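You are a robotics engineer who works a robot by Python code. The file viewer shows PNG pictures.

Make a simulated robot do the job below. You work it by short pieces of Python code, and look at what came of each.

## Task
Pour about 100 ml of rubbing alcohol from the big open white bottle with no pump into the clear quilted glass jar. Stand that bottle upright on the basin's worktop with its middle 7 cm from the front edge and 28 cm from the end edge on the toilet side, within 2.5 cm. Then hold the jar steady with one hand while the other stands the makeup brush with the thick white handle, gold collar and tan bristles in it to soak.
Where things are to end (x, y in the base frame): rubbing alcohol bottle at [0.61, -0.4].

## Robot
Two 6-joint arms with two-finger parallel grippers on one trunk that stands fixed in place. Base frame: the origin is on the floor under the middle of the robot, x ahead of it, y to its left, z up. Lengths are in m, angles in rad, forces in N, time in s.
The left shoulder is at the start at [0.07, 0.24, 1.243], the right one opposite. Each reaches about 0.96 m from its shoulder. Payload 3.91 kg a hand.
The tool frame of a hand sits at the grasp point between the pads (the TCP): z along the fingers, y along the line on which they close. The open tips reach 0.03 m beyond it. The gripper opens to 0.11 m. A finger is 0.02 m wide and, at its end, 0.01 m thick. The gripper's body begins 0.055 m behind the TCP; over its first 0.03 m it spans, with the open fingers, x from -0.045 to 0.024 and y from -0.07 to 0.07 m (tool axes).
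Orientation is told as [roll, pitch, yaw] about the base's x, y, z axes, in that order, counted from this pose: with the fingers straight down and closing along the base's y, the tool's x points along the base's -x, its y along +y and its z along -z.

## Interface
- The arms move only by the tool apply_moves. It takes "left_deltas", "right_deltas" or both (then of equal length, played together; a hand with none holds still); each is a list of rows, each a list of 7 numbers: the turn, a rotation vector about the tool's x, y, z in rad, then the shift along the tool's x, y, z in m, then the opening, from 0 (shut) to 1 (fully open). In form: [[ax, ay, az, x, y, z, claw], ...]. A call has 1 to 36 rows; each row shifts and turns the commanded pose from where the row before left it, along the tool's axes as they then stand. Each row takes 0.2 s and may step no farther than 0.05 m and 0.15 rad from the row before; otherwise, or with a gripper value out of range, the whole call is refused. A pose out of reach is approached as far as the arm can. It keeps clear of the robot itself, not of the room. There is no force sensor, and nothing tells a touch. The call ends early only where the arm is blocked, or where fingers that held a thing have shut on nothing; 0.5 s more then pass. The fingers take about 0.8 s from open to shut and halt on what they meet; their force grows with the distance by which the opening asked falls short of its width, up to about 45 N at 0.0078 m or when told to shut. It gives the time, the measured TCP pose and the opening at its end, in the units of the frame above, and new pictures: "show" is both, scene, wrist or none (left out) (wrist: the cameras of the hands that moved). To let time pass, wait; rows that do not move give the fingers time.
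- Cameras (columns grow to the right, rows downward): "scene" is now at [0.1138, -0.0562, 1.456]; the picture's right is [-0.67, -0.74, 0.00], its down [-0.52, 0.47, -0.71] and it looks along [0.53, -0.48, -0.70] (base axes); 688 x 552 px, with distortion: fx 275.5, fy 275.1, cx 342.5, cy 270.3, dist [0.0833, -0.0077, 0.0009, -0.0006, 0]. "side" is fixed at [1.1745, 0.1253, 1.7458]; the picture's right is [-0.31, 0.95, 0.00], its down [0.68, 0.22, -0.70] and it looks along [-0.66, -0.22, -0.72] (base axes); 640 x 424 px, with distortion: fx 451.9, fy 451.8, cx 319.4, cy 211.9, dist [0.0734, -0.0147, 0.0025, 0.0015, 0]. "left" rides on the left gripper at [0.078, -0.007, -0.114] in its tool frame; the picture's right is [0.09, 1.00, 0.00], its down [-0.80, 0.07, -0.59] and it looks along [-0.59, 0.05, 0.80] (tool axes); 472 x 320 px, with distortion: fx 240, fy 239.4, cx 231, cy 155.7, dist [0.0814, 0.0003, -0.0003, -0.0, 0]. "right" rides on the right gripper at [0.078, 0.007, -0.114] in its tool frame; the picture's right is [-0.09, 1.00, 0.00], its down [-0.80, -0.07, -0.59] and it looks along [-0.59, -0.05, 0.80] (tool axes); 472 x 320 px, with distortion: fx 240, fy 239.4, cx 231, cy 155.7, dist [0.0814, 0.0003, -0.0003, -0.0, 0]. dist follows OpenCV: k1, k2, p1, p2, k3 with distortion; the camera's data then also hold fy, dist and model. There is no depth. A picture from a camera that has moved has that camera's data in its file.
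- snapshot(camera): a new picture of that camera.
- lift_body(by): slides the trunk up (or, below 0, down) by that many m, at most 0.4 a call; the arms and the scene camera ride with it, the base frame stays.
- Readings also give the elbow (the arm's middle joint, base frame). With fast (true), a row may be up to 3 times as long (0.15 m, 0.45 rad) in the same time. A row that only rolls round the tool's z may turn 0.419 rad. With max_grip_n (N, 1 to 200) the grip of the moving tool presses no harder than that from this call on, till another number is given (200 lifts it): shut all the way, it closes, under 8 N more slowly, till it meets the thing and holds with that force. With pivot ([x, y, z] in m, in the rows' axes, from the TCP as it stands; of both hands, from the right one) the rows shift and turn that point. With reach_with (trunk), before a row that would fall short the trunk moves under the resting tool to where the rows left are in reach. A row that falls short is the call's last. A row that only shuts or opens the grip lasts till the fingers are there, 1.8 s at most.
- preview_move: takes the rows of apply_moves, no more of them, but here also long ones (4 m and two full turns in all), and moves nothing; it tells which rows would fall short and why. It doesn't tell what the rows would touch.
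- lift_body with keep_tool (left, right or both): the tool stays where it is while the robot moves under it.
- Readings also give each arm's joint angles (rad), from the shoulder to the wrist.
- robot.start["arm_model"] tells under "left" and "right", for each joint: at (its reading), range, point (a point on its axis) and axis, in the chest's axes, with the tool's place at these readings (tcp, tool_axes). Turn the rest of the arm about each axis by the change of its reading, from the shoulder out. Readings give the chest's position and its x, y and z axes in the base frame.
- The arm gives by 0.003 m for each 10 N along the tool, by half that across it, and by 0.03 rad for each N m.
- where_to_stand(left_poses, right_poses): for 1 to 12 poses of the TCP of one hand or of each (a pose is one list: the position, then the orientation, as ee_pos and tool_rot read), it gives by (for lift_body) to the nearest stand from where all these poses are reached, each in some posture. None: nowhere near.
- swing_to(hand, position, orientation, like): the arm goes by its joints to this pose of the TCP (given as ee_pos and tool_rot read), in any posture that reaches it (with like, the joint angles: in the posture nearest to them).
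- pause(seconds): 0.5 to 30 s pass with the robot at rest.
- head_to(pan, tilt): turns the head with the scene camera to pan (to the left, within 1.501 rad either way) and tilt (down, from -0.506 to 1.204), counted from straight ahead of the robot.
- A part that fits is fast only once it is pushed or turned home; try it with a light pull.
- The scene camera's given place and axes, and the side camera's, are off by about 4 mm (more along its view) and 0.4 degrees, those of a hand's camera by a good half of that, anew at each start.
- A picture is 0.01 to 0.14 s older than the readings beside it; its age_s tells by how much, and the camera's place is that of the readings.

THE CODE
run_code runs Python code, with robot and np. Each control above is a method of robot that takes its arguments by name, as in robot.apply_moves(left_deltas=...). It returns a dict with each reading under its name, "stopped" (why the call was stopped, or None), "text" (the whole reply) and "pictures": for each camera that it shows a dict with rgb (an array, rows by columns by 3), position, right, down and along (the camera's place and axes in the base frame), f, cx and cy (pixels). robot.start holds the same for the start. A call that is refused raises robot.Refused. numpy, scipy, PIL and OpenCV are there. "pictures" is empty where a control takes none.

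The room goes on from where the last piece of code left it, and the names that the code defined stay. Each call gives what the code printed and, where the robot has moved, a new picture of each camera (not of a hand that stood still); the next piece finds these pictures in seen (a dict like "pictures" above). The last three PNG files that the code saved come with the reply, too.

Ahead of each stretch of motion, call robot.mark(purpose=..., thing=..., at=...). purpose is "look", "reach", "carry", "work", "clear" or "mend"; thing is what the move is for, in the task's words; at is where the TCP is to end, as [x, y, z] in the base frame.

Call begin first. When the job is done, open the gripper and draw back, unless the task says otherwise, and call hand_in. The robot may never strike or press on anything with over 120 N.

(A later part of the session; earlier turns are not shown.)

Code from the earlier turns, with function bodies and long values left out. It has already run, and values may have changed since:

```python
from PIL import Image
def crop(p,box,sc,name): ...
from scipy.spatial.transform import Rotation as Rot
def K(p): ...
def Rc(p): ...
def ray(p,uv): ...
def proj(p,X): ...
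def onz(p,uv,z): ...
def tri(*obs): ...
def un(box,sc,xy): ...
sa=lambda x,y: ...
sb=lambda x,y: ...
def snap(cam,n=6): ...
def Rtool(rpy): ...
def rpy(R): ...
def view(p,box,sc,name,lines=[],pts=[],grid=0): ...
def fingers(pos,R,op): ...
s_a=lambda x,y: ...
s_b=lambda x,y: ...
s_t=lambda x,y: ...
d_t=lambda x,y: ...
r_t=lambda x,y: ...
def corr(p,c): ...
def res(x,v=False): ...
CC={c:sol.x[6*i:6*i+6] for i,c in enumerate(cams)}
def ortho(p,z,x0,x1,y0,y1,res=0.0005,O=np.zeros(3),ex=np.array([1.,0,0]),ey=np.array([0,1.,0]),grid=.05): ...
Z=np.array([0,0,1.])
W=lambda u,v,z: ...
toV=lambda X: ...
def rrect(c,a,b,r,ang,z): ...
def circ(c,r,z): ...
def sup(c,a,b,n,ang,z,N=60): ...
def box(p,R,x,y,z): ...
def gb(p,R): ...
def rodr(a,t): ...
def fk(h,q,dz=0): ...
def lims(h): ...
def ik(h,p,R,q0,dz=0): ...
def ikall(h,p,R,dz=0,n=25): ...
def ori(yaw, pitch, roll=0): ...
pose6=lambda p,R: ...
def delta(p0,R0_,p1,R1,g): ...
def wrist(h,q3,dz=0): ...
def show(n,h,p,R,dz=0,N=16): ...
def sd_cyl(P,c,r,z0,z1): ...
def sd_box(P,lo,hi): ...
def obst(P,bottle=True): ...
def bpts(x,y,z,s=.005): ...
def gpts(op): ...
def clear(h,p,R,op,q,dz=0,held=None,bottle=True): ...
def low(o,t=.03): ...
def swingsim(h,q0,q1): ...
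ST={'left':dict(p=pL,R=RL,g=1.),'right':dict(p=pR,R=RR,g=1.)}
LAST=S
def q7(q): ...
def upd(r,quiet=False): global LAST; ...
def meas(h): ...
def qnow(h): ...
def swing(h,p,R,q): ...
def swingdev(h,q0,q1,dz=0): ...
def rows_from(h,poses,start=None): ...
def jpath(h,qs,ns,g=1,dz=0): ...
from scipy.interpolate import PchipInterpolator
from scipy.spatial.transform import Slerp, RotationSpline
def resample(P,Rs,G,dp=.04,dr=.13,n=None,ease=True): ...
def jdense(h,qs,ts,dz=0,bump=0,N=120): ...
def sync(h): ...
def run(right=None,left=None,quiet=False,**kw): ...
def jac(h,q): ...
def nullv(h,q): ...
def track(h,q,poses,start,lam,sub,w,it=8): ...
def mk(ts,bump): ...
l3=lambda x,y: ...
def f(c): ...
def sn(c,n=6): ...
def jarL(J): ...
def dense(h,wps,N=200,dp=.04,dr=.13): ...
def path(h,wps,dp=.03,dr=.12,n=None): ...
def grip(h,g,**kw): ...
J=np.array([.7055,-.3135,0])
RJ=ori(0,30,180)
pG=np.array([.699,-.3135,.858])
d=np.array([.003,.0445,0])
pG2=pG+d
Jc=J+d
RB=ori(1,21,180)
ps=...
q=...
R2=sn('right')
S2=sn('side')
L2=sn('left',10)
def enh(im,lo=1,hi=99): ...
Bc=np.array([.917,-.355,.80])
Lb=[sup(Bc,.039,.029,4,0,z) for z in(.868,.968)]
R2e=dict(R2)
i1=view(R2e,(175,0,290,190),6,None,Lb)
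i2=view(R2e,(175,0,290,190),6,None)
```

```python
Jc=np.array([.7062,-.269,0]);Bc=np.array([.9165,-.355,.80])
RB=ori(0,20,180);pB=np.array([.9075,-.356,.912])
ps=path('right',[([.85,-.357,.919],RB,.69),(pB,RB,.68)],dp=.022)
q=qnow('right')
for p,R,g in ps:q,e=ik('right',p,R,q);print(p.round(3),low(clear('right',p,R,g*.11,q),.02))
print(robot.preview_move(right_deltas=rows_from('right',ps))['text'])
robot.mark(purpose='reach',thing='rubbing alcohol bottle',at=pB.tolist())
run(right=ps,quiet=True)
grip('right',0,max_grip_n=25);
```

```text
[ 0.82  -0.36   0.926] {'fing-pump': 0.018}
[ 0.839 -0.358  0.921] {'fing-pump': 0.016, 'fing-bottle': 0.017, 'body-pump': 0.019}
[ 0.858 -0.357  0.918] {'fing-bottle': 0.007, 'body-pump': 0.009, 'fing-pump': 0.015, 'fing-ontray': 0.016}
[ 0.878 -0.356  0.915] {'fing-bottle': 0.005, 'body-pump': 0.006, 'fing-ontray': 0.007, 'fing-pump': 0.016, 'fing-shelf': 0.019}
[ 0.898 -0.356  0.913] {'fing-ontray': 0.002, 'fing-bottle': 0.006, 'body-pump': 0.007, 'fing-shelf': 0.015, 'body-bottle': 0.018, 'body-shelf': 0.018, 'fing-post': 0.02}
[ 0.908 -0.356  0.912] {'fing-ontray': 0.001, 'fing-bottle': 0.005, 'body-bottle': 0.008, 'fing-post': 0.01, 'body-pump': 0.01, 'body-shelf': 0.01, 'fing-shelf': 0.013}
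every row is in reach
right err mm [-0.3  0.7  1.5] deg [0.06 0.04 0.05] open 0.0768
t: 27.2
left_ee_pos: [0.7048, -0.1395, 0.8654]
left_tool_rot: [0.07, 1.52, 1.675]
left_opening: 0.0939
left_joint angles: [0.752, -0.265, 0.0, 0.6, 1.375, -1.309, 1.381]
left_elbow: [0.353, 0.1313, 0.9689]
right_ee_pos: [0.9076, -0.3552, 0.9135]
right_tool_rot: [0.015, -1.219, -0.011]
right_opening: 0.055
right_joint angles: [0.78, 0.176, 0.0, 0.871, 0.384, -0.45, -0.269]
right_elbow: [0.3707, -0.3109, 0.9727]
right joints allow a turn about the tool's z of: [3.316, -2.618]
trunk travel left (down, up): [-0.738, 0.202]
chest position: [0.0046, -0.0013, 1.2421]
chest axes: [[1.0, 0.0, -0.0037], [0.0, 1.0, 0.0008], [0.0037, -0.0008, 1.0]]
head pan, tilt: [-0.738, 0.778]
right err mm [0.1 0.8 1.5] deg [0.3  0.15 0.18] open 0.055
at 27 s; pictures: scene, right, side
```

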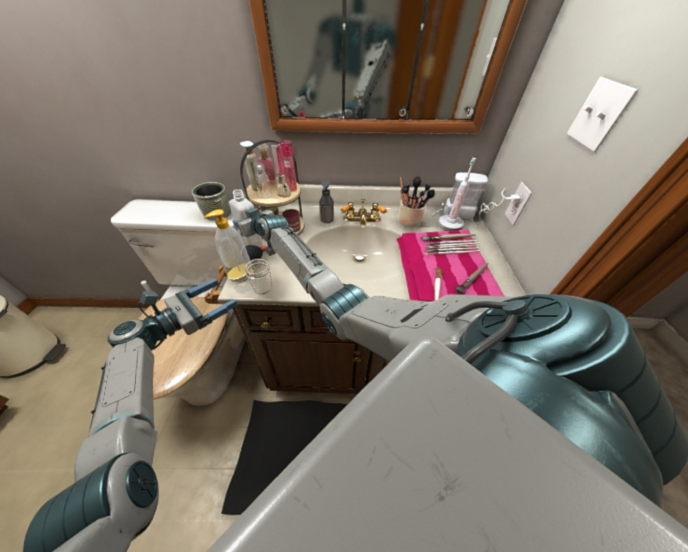

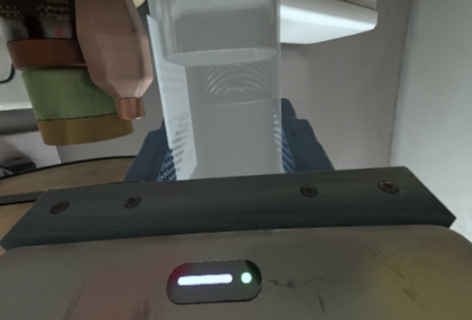

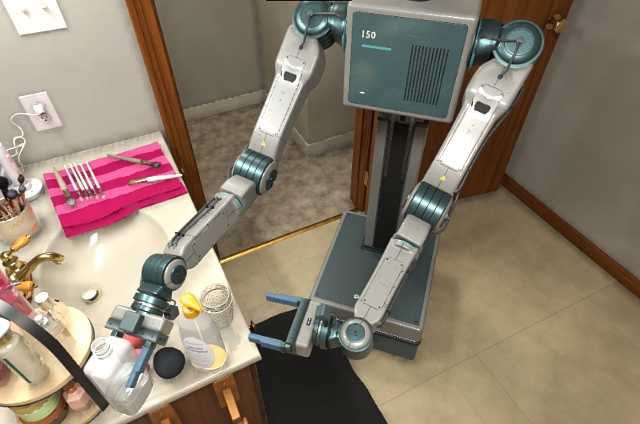

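```python
S3=sn('side');C3=sn('scene');R3=sn('right')
Lb=[sup(Bc,.0385,.0285,4,0,z) for z in(.868,.968)]+[circ(Bc,.0145,1.013)]
i1=view(S3,(60,300,200,424),6,None,Lb);i2=view(C3,(220,180,280,242),12,None,Lb);Image.fromarray(np.hstack([i1,i2])).save('a.png')
zs=[0,.006,.168,.178,.188,.214]
BOT=np.vstack([sup([0,0],np.interp(z,zs,[.035,.039,.039,.032,.015,.015]),np.interp(z,zs,[.025,.029,.029,.025,.015,.015]),np.interp(z,[.168,.188],[4,2]),0,z,40) for z in np.linspace(0,.213,44)])
pm,Rm=meas('right');HELD=(BOT+Bc-pm)@Rm;bT=Rm.T@(Bc-pm);RbT=Rm.T.copy();pGr,RGr=pm,Rm;print(bT)
g=np.mgrid[-.04:.04:81j,-.03:.03:121j,0.0005:.213:.001].reshape(3,-1).T
a_=np.interp(g[:,2],zs,[.034,.037,.037,.030,.012,.012]);b_=np.interp(g[:,2],zs,[.024,.027,.027,.023,.012,.012]);n_=np.interp(g[:,2],[.168,.188],[4,2])
IN=g[((abs(g[:,0])/a_)**n_+(abs(g[:,1])/b_)**n_<1)&(g[:,2]>.002)];dv=.001*.0005*.001*1e6
print('cap',len(IN)*dv,'V0',(IN[:,2]<.069).sum()*dv)
ret=lambda th:((IN[:,2]-.213)*np.cos(th)-(IN[:,1]-.012)*np.sin(th)<0).sum()*dv
print([(t,round(ret(np.radians(t)))) for t in range(80,95)])
ps=path('right',[(pB+[-.003,.004,.025],RB,0),(pB+[-.012,.006,.06],RB,0),(pB+[-.05,.002,.088],RB,0),(pB+[-.11,-.008,.09],RB,0),([.71,-.39,.995],RB,0)],dp=.022)
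q=qnow('right')
for p,R,g_ in ps:q,e=ik('right',p,R,q);print(p.round(3),low(clear('right',p,R,.055,q,held=HELD,bottle=False),.02))
```

```text
[ 0.1035 -0.0004  0.0475]
cap 663.106 V0 245.0825
[(80, 447), (81, 420), (82, 391), (83, 363), (84, 335), (85, 307), (86, 279), (87, 251), (88, 223), (89, 196), (90, 171), (91, 140), (92, 113), (93, 87), (94, 62)]
[ 0.907 -0.354  0.923] {'held-mini': -0.003, 'held-black': 0.005, 'held-top': 0.009, 'body-pump': 0.009, 'fing-shelf': 0.01, 'fing-post': 0.011, 'held-tray': 0.011, 'held-post': 0.012, 'held-shelf': 0.012, 'body-shelf': 0.013, 'fing-ontray': 0.013}
[ 0.903 -0.351  0.944] {'held-black': 0.003, 'fing-shelf': 0.004, 'held-mini': 0.006, 'body-pump': 0.01, 'fing-post': 0.014, 'held-shelf': 0.015, 'held-post': 0.015, 'fing-onshelf': 0.016}
[ 0.898 -0.35   0.966] {'fing-shelf': 0.007, 'held-black': 0.007, 'body-pump': 0.013, 'held-shelf': 0.016, 'fing-onshelf': 0.017, 'held-post': 0.019, 'fing-post': 0.02}
[ 0.886 -0.351  0.984] {'fing-shelf': 0.011, 'held-black': 0.014, 'held-shelf': 0.018, 'body-pump': 0.018, 'fing-onshelf': 0.019}
[ 0.869 -0.353  0.997] {}
[ 0.848 -0.355  1.001] {}
[ 0.826 -0.359  1.002] {}
[ 0.804 -0.363  1.002] {}
[ 0.783 -0.367  1.002] {}
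[ 0.762 -0.373  1.001] {}
[ 0.741 -0.379  0.999] {}
[ 0.72  -0.386  0.996] {}
[ 0.71  -0.39   0.995] {}
at 27 s; pictures: a.png
```

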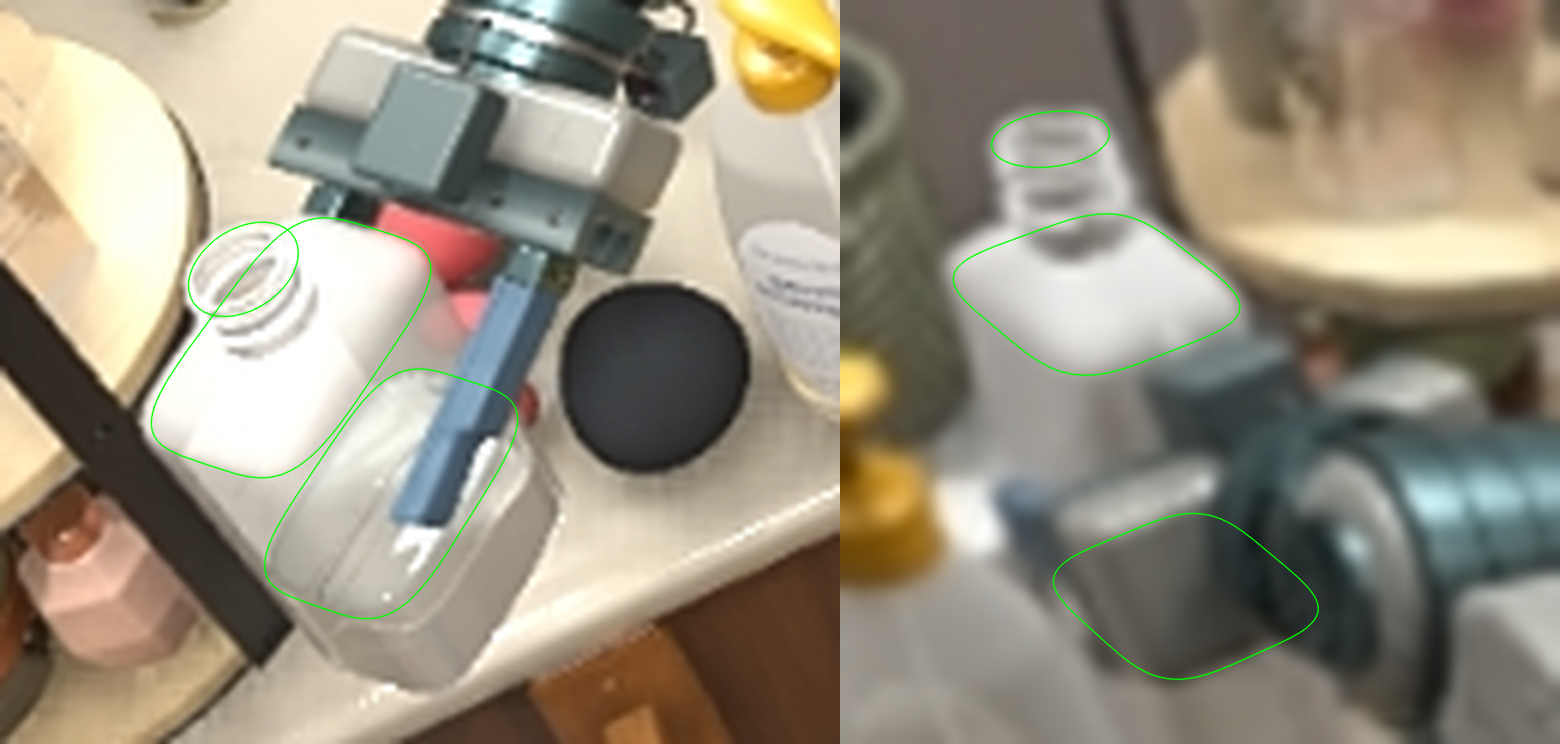

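```python
LIP=np.array([0,.012,.213])
def pourpose(th,lip,yaw=0):
    Rb=rodr(Z,np.radians(yaw))@rodr(np.array([1.,0,0]),-np.radians(th));R=Rb@RbT.T
    return np.array(lip)-Rb@LIP-R@bT,R,0
def tiltpose(th,p):return np.array(p),rodr(np.array([1.,0,0]),-np.radians(th))@RbT.T,0
wps=[(pB+[0,.003,.018],RB,0),(pB+[-.002,.006,.035],RB,0),(pB+[-.008,.006,.062],RB,0),(pB+[-.05,.002,.09],RB,0),(pB+[-.11,-.008,.092],RB,0),tiltpose(8,[.745,-.378,1.0]),tiltpose(30,[.705,-.38,.975]),tiltpose(52,[.698,-.377,.95]),pourpose(70,[Jc[0],-.277,.95])]
ps=path('right',wps,dp=.02,dr=.09)
q=qnow('right')
for p,R,g_ in ps:q,e=ik('right',p,R,q);print(p.round(3),q.round(2),low(clear('right',p,R,.055,q,held=HELD,bottle=False),.012 if p[0]>.85 else .035))
t=robot.preview_move(right_deltas=rows_from('right',ps))['text'];print(len(ps),t);assert t.startswith('every')
robot.mark(purpose='carry',thing='rubbing alcohol bottle',at=ps[-1][0].tolist())
run(right=ps);
```

```text
[ 0.908 -0.354  0.922] [ 0.79  0.17  0.86  0.37 -0.45 -0.26] {'held-mini': -0.002, 'held-black': 0.007, 'held-top': 0.008, 'body-pump': 0.01, 'fing-post': 0.01, 'fing-shelf': 0.011, 'held-tray': 0.011, 'held-post': 0.011, 'held-shelf': 0.011, 'body-shelf': 0.012}
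[ 0.906 -0.351  0.941] [ 0.79  0.17  0.92  0.33 -0.51 -0.22] {'held-mini': 0.002, 'fing-shelf': 0.004, 'held-black': 0.005, 'body-pump': 0.01, 'fing-post': 0.012}
[ 0.903 -0.35   0.96 ] [ 0.79  0.18  0.98  0.3  -0.56 -0.19] {'fing-shelf': 0.007, 'held-black': 0.008}
[ 0.897 -0.35   0.979] [ 0.78  0.18  1.05  0.29 -0.62 -0.16] {'fing-shelf': 0.008}
[ 0.882 -0.351  0.992] [ 0.75  0.19  1.14  0.28 -0.68 -0.13] {}
[ 0.865 -0.353  1.001] [ 0.71  0.21  1.23  0.27 -0.73 -0.1 ] {}
[ 0.846 -0.356  1.003] [ 0.66  0.22  1.32  0.27 -0.77 -0.08] {'held-shelf': 0.026, 'held-black': 0.027, 'body-pump': 0.029, 'fing-onshelf': 0.031, 'fing-shelf': 0.032}
[ 0.826 -0.359  1.004] [ 0.61  0.24  1.4   0.28 -0.8  -0.06] {'held-black': 0.028, 'held-shelf': 0.034}
[ 0.807 -0.362  1.004] [ 0.57  0.27  1.47  0.29 -0.83 -0.03] {'held-black': 0.03}
[ 0.788 -0.366  1.004] [ 0.53  0.29  1.54  0.28 -0.85 -0.03] {}
[ 0.769 -0.372  1.003] [ 0.48  0.31  1.61  0.27 -0.87 -0.03] {}
[ 0.75  -0.377  1.001] [ 0.44  0.34  1.67  0.26 -0.88 -0.04] {}
[ 0.736 -0.379  0.998] [ 0.4   0.34  1.72  0.21 -0.89 -0.07] {}
[ 0.724 -0.379  0.992] [ 0.36  0.34  1.75  0.16 -0.88 -0.12] {}
[ 0.714 -0.38   0.986] [ 0.33  0.33  1.77  0.11 -0.87 -0.16] {}
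[ 0.707 -0.38   0.979] [ 0.31  0.32  1.79  0.05 -0.86 -0.21] {}
[ 0.704 -0.38   0.973] [ 0.29  0.31  1.79 -0.01 -0.83 -0.27] {}
[ 0.702 -0.379  0.967] [ 0.27  0.29  1.79 -0.06 -0.81 -0.32] {}
[ 0.7   -0.379  0.961] [ 0.26  0.27  1.78 -0.12 -0.78 -0.38] {}
[ 0.699 -0.378  0.956] [ 0.25  0.26  1.77 -0.18 -0.75 -0.43] {}
[ 0.698 -0.377  0.95 ] [ 0.24  0.24  1.76 -0.25 -0.71 -0.47] {}
[ 0.698 -0.376  0.944] [ 0.23  0.22  1.74 -0.31 -0.68 -0.51] {}
[ 0.697 -0.376  0.937] [ 0.22  0.21  1.73 -0.38 -0.63 -0.55] {'body-jar': 0.034}
[ 0.697 -0.375  0.931] [ 0.21  0.2   1.71 -0.46 -0.59 -0.57] {'body-jar': 0.034, 'held-jar': 0.035}
[ 0.697 -0.375  0.927] [ 0.21  0.19  1.69 -0.5  -0.57 -0.58] {'held-jar': 0.03, 'body-jar': 0.035}
25 every row is in reach
t: 32.8
left_ee_pos: [0.7051, -0.1397, 0.8651]
left_tool_rot: [0.078, 1.521, 1.683]
left_opening: 0.0939
left_joint angles: [0.756, -0.265, 0.0, 0.595, 1.377, -1.309, 1.379]
left_elbow: [0.3538, 0.1337, 0.9677]
right_ee_pos: [0.6981, -0.3739, 0.9265]
right_tool_rot: [-1.437, -0.332, 1.197]
right_opening: 0.055
right_joint angles: [0.201, 0.19, 0.0, 1.71, -0.489, -0.579, -0.588]
right_elbow: [0.1718, -0.3207, 0.8545]
right joints allow a turn about the tool's z of: [3.491, -2.443]
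trunk travel left (down, up): [-0.738, 0.202]
chest position: [0.0045, -0.0019, 1.2421]
chest axes: [[1.0, 0.0, -0.0036], [0.0, 1.0, 0.0013], [0.0036, -0.0013, 1.0]]
head pan, tilt: [-0.738, 0.778]
right err mm [ 0.8  0.8 -0.9] deg [0.16 0.18 0.03] open 0.055
at 33 s; pictures: scene, right, side
```

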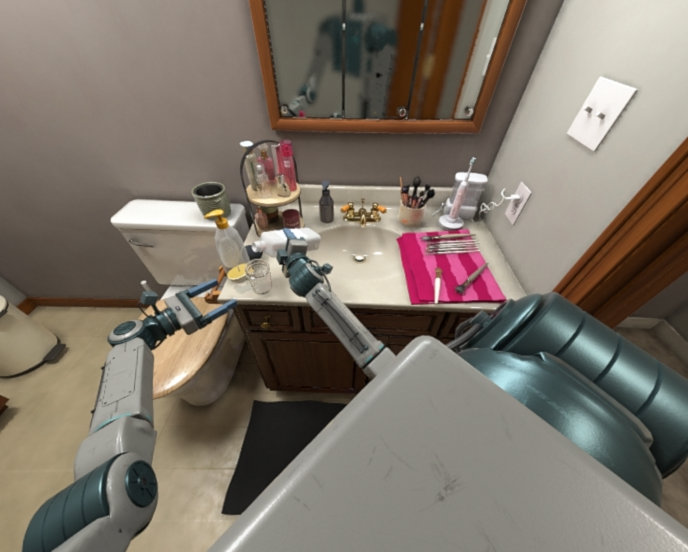

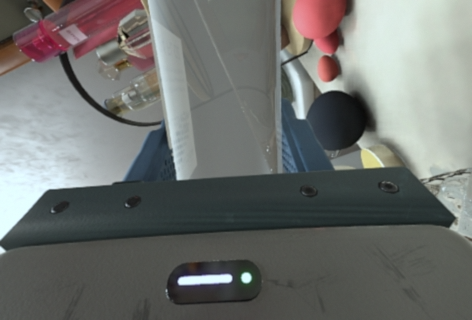

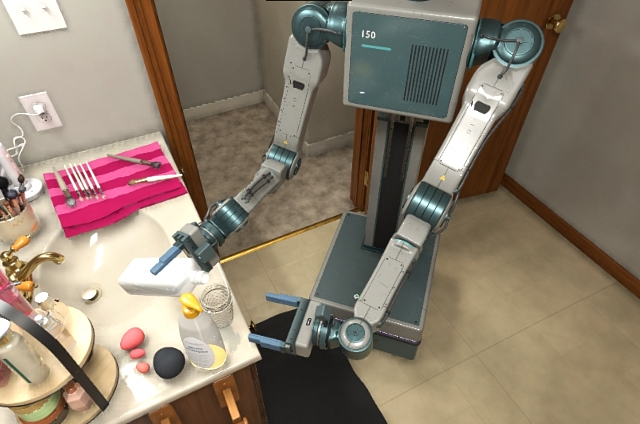

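```python
def botL(ex=[]):
    p,R=meas('right');Rb=R@RbT;o=p+R@bT
    return [L@Rb.T+o for L in[sup([0,0],.0385,.028,4,0,.004),sup([0,0],.0385,.028,4,0,.168),circ([0,0],.0145,.213)]+ex]
def look(name='a.png',lv=[]):
    global SS,CS,LS,RS
    SS,CS,LS,RS=sn('side',4),sn('scene',4),sn('left',6),sn('right',4)
    i1=view(SS,(110,235,250,345),5.5,None,botL()+jarL(Jc)[:1]);i2=view(CS,(235,220,330,300),605/80,None,botL()+jarL(Jc)[:1]);Image.fromarray(np.hstack([i1[:604],i2[:604]])).save(name)
    i1=view(LS,(180,0,300,150),6,None,botL()[2:]+[circ(Jc,r,z) for r,z in lv]);i2=view(LS,(180,0,300,150),6,None);Image.fromarray(np.hstack([i1,i2])).save('b.png')
    im=view(RS,(130,0,472,200),4,None);Image.fromarray(np.rot90(np.clip((im.astype(float)-60)*1.8,0,255).astype(np.uint8),-1)).save('c.png')
look()
```

```text
at 33 s; pictures: a.png, b.png, c.png
```

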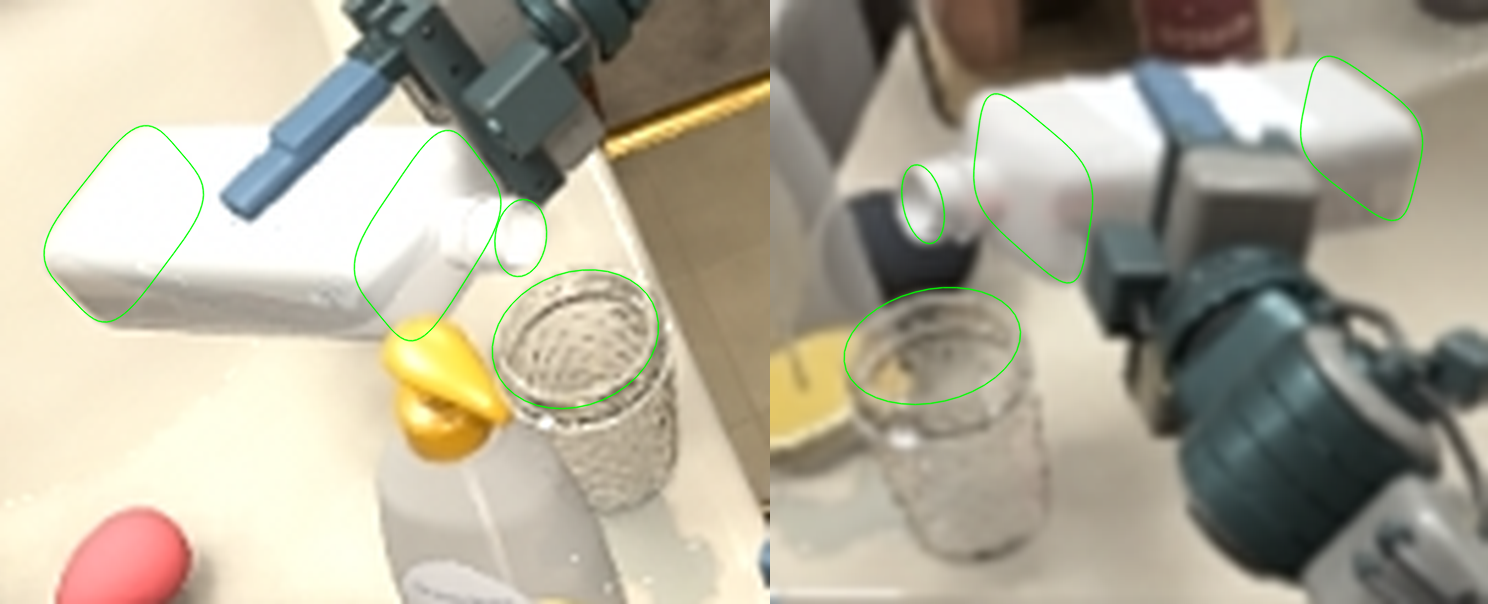

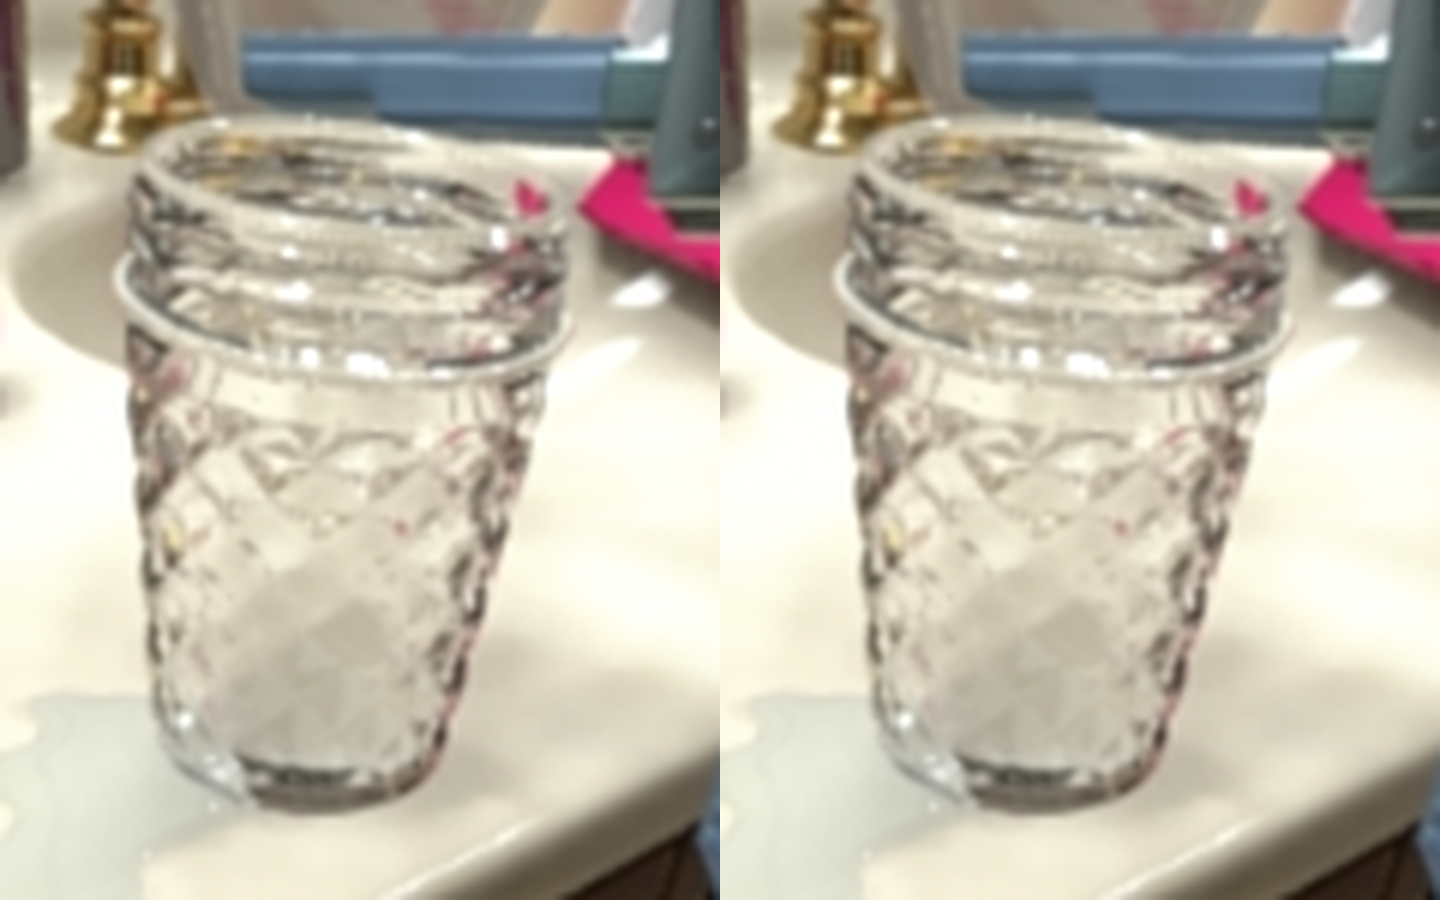

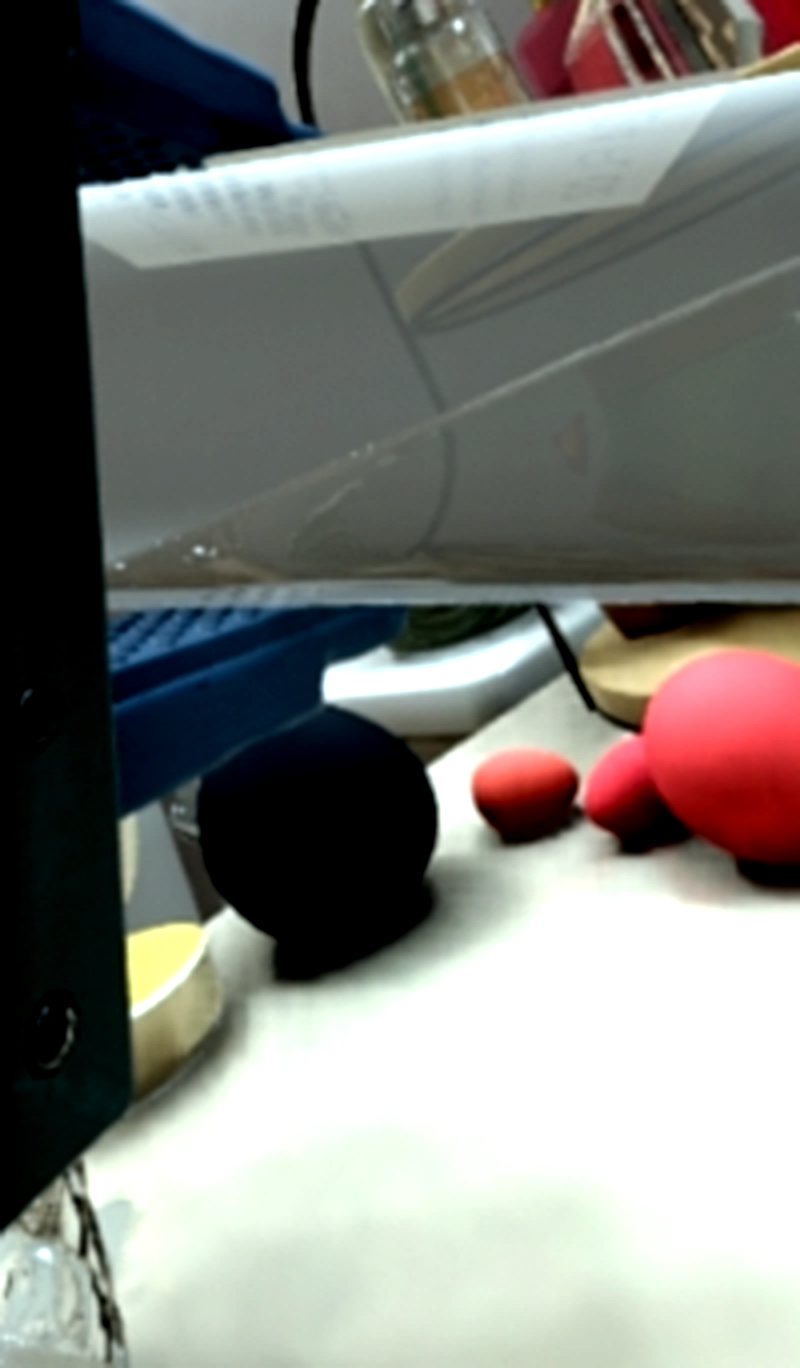

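```python
def lipat(th):return [Jc[0]-.0008,-.277,np.interp(th,[60,70,76,82,86],[.975,.95,.933,.921,.917])]
def tilt(a,b,n):
    s=np.linspace(0,1,n+1)[1:];s=s*s*(3-2*s);return [pourpose(t,lipat(t)) for t in a+(b-a)*s]
def thnow():Rb=meas('right')[1]@RbT;return np.degrees(np.arccos(Rb[2,2]))
ps=tilt(70,85,10)
for p,R,_ in ps+[pourpose(92,lipat(92))]:print(sd_cyl(HELD@R.T+p,Jc,.035,.8,.899).min().round(4),end=' ')
robot.mark(purpose='work',thing='rubbing alcohol bottle',at=pourpose(91,lipat(91))[0].tolist())
run(right=ps,quiet=True);print(thnow(),LAST['t']);look()
```

```text
0.0216 0.0197 0.0173 0.0141 0.0119 0.0094 0.0076 0.0074 0.0075 0.0075 0.0106 right err mm [ 1.2  0.5 -1.7] deg [0.31 0.31 0.11] open 0.055
84.68478972509946 35.2
at 36 s; pictures: scene, right, side, a.png, b.png, c.png
```

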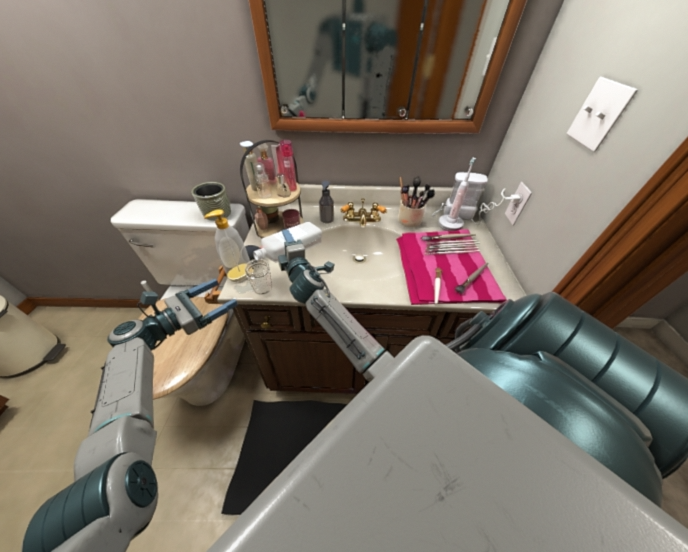

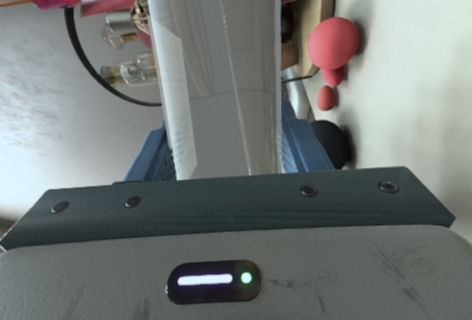

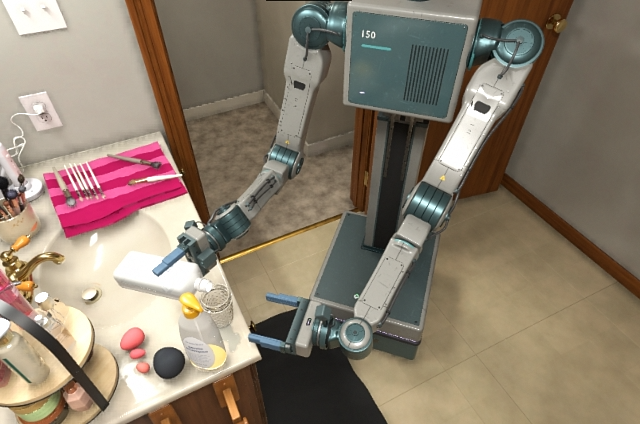

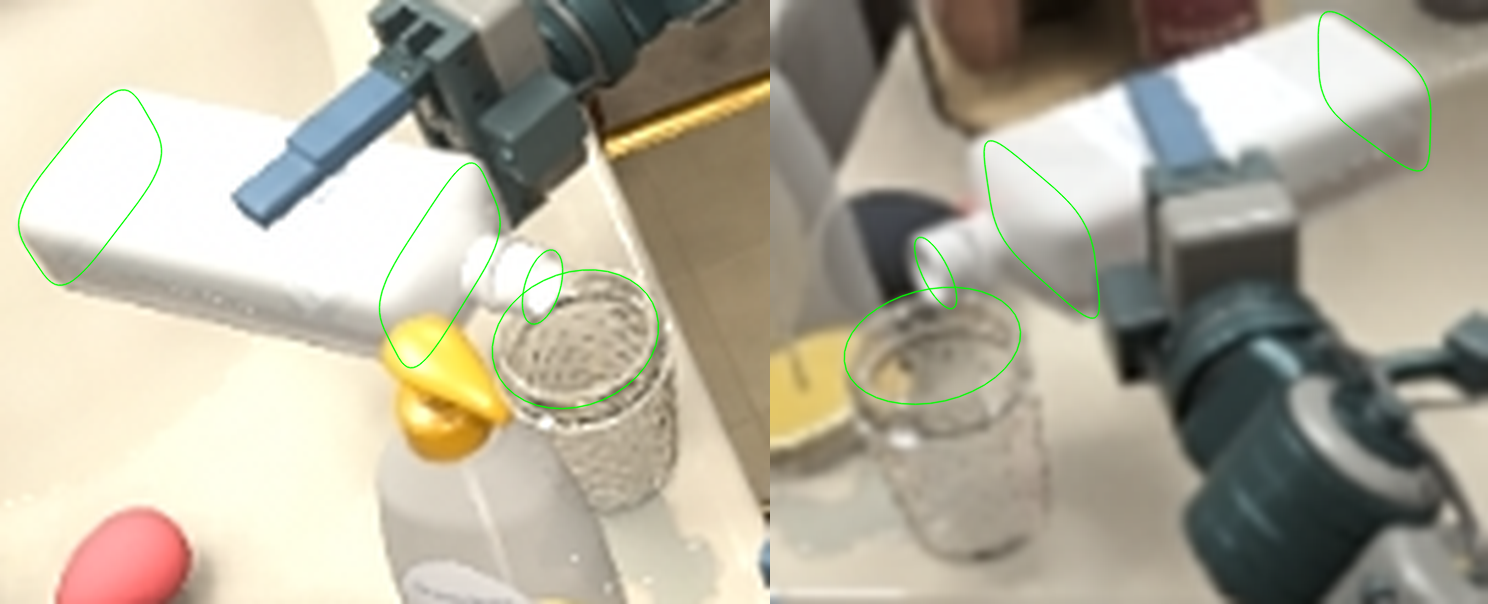

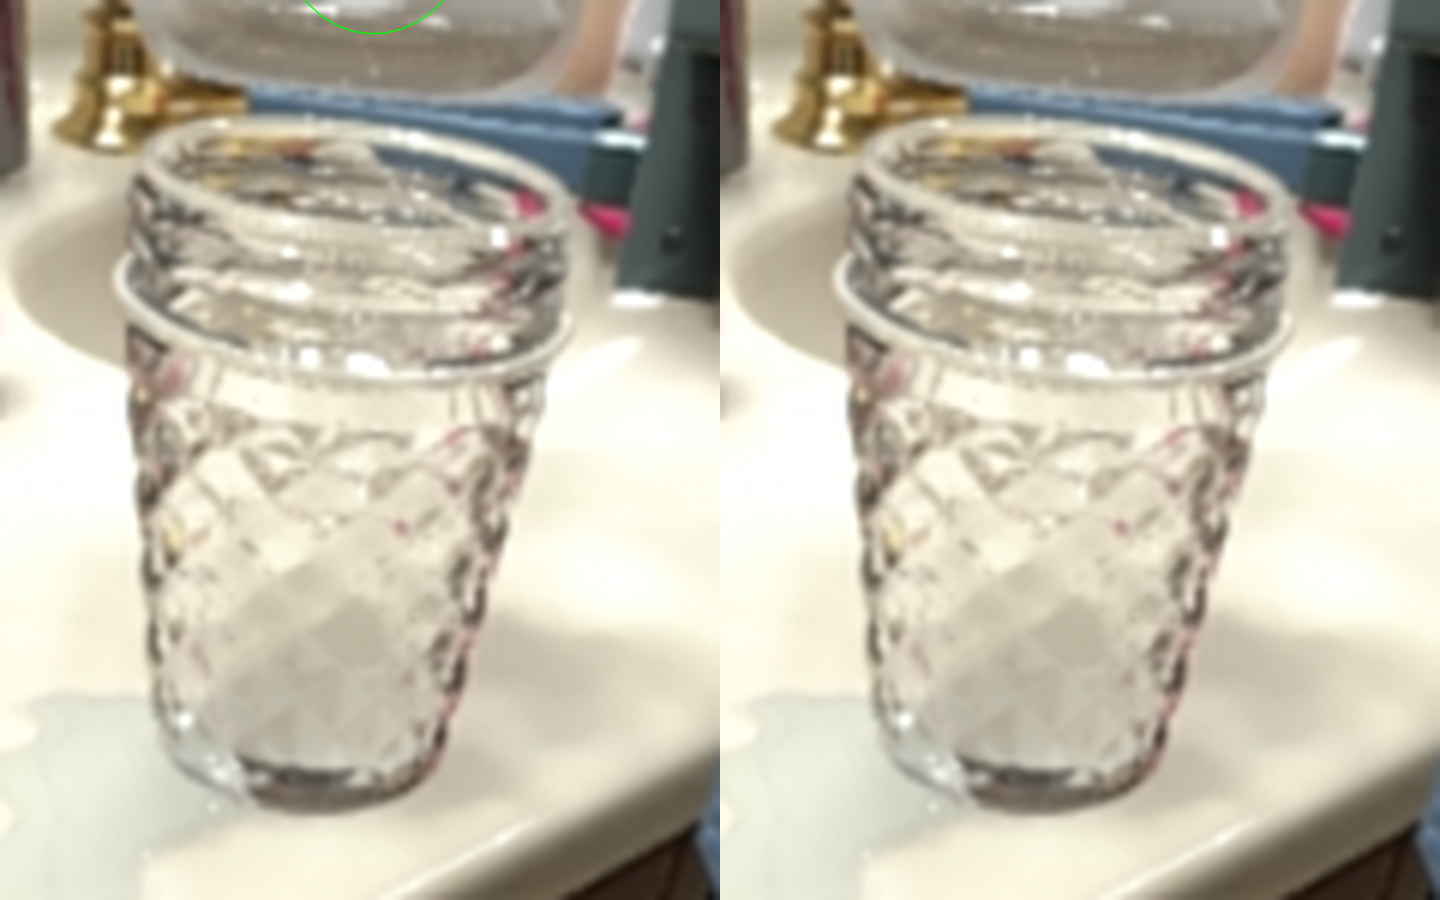

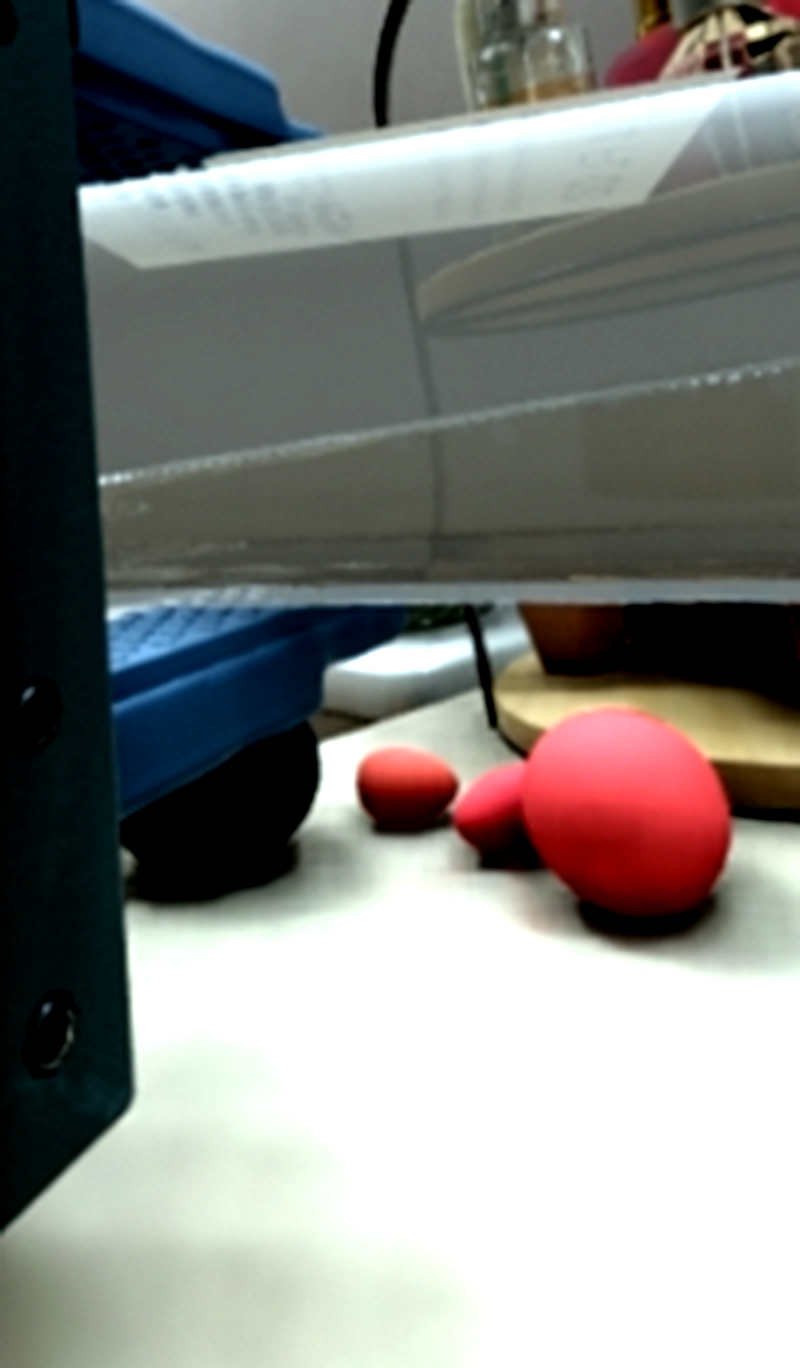

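```python
LE=LS
def gauge(pts,th=None):
    p,R=meas('right');Rb=R@RbT;o=p+R@bT;up=Rb[2] if th is None else np.array([0,-np.sin(np.radians(th)),np.cos(np.radians(th))]);out=[]
    for x,y in pts:
        c,d=ray(RS,(130+(y+.5)/4-.5,(799-x+.5)/4-.5));c=Rb.T@(c-o);d=Rb.T@d;xw=-.037
        for i in range(6):X=c+d*(xw-c[0])/d[0];xw=-.037*max(1-(X[1]/.027)**4,.05)**.25
        out.append((X.round(4).tolist(),round((IN@up<X@up).sum()*dv)))
    return out
print(gauge([(105,480),(430,424),(790,365)]))
print(gauge([(362,449),(600,348),(795,263)],69.85))
print(gauge([(799-4*62,(220-130)*4)],0))
robot.mark(purpose='work',thing='rubbing alcohol bottle',at=pourpose(91,lipat(91))[0].tolist())
run(right=tilt(85,89.5,10),quiet=True);print(thnow(),LAST['t']);upd(robot.pause(seconds=1.5),True);look()
```

```text
[([-0.0369, 0.0082, 0.1244], 260), ([-0.037, 0.0048, 0.0876], 260), ([-0.037, 0.0019, 0.0555], 258)]
[([-0.037, 0.0069, 0.0948], 271), ([-0.037, -0.0014, 0.071], 266), ([-0.0369, -0.0075, 0.0542], 266)]
[([-0.037, -0.0007, 0.0755], 267)]
right err mm [ 1.  -0.6 -0.7] deg [0.41 0.28 0.06] open 0.055
89.0896522029991 38.3
at 49 s; pictures: scene, right, side, a.png, b.png, c.png
```

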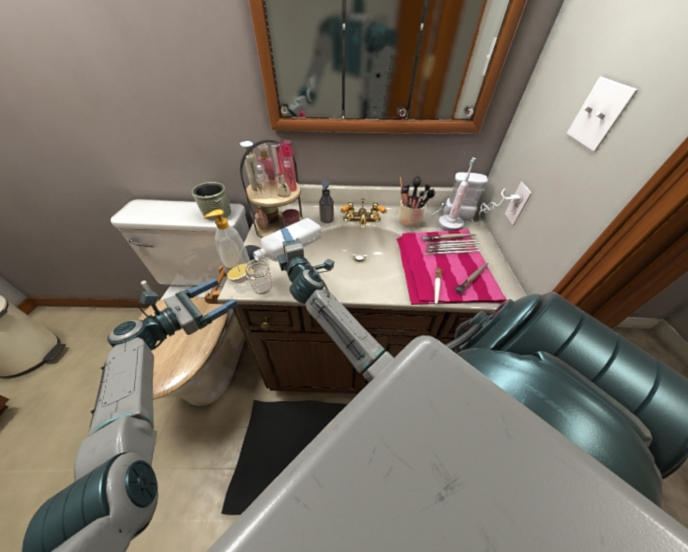

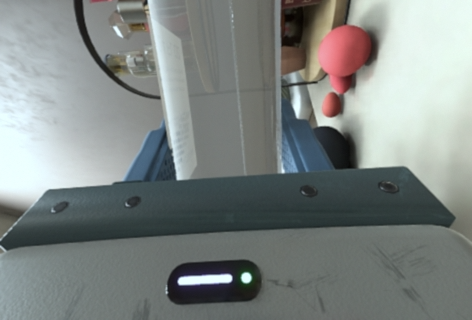

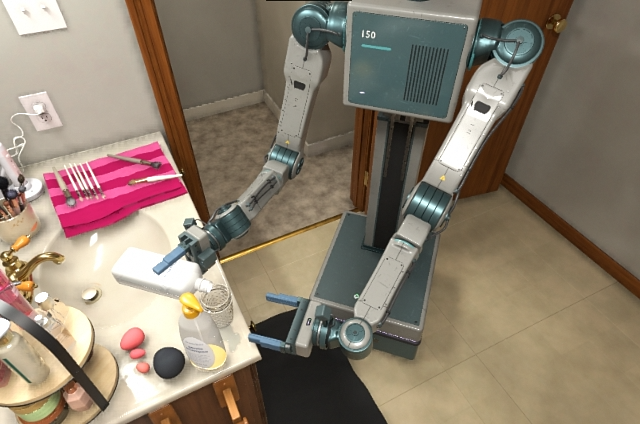

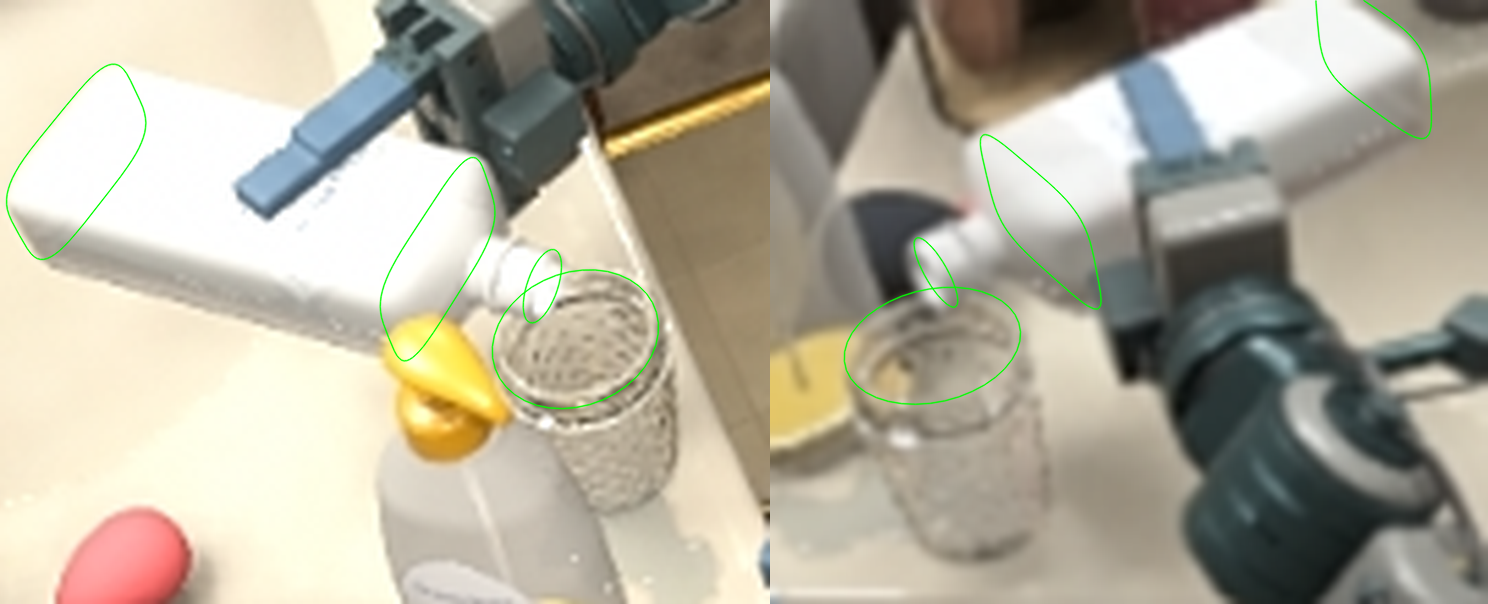

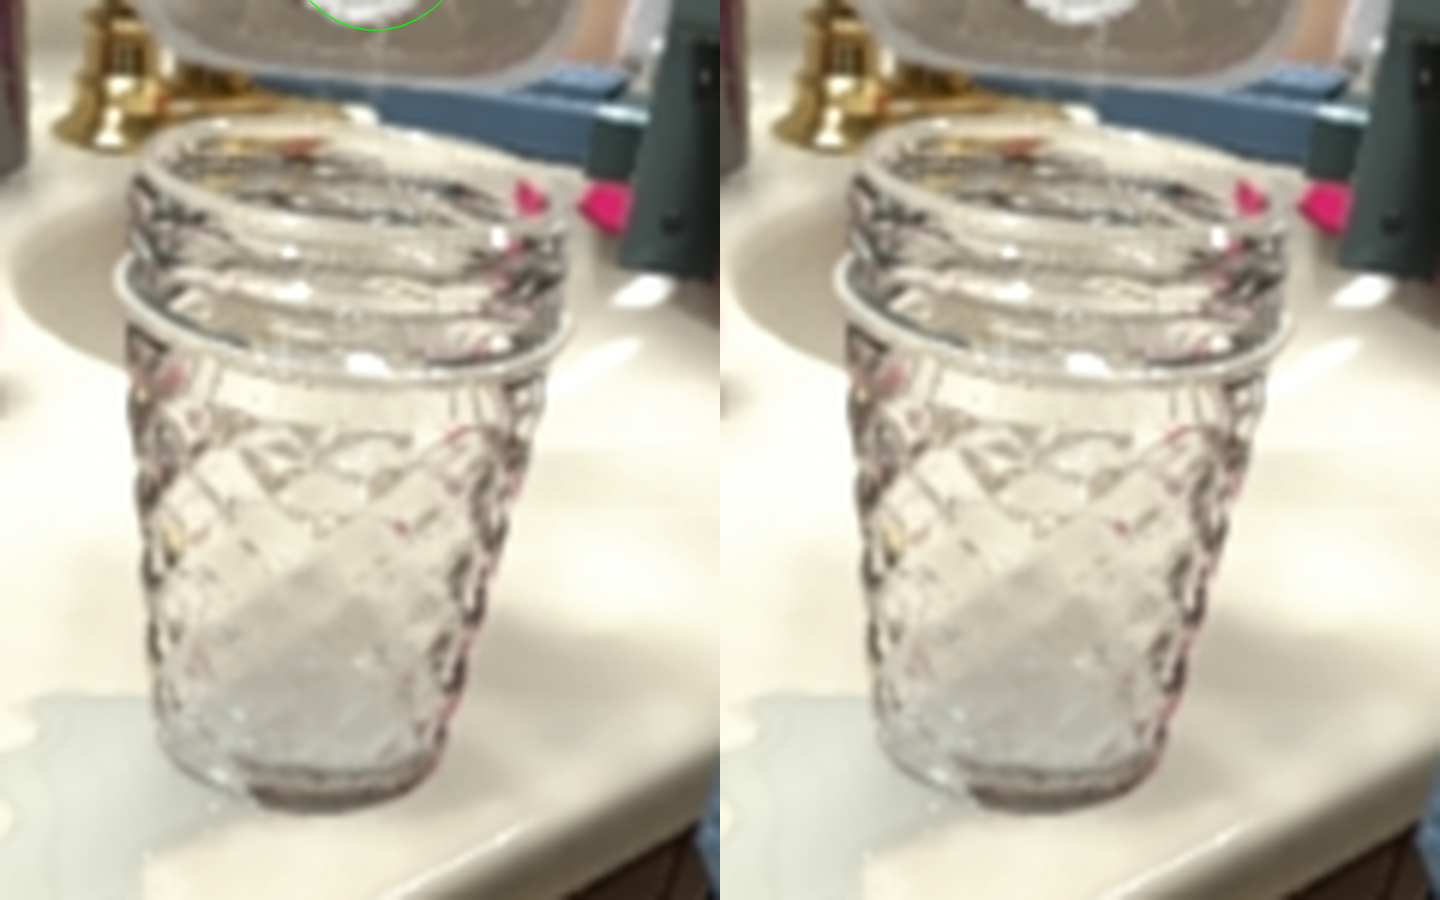

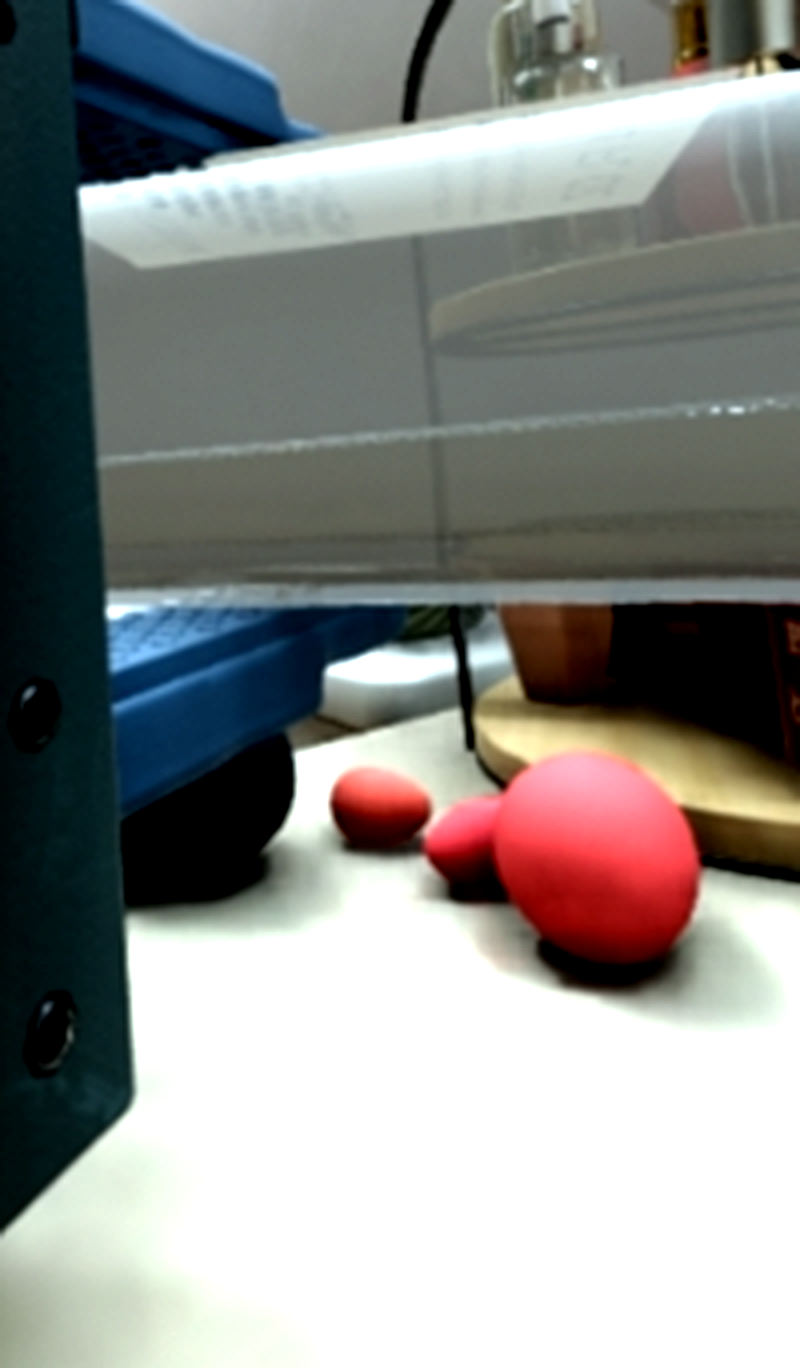

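```python
from scipy.ndimage import map_coordinates
YZ,cnt=np.unique(IN[:,1:].round(5),axis=0,return_counts=True)
def auto(pic):
    pc=corr(pic,CC['right']);p,R=meas('right');Rb=R@RbT;o=p+R@bT;up=Rb[2];im=pic['rgb'][...,2].astype(float)
    z=np.linspace(.06,.12,50);ys=np.arange(.002,.0185,.0001);sc=[]
    for y0 in ys:
        y=y0-(z-.09)*up[2]/up[1];x=-.037*(1-(y/.027)**4)**.25;uv=proj(pc,np.c_[x,y,z]@Rb.T+o)
        sc.append((map_coordinates(im,[uv[:,1],uv[:,0]],order=1)-map_coordinates(im,[uv[:,1],uv[:,0]+2.5],order=1)).mean())
    y0=ys[int(np.argmax(sc))];hh=(np.array([y0,.09])-YZ)@up[1:]
    return round(y0,4),round(float((np.clip(hh/.0005+.5,0,1)*cnt).sum()*dv),1),round(max(sc),1)
print(auto(robot.snapshot(camera='right')['pictures']['right']))
r=run(right=tilt(89.5,91.8,7),quiet=True,show='wrist');print(r['t'],thnow(),auto(r['pictures']['right']))
for i in range(2):
    upd(robot.pause(seconds=1.5),True);s=robot.snapshot(camera='right');print(LAST['t'],thnow(),auto(s['pictures']['right']))
def quick(lv):
    global LS,RS
    LS=sn('left',1);RS=corr(s['pictures']['right'],CC['right'])
    i1=view(LS,(180,0,300,150),6,None,[circ(Jc,r,z) for r,z in lv]);i2=view(LS,(180,0,300,150),6,None);Image.fromarray(np.hstack([i1,i2])).save('b.png')
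    im=view(RS,(130,0,330,200),4,None);Image.fromarray(np.rot90(np.clip((im.astype(float)-60)*1.8,0,255).astype(np.uint8),-1)).save('c.png')
quick([(.0275,.83),(.0287,.85)])
```

```text
(np.float64(0.007), 234.0, np.float64(21.3))
right err mm [ 1.1  0.3 -1.6] deg [0.2  0.11 0.06] open 0.055
50.7 91.59647663645755 (np.float64(0.0068), 240.6, np.float64(26.2))
52.8 91.70404644872033 (np.float64(0.0077), 228.4, np.float64(17.4))
55.3 91.70404644872033 (np.float64(0.0079), 225.6, np.float64(26.4))
at 57 s; pictures: scene, right, side, b.png, c.png
```

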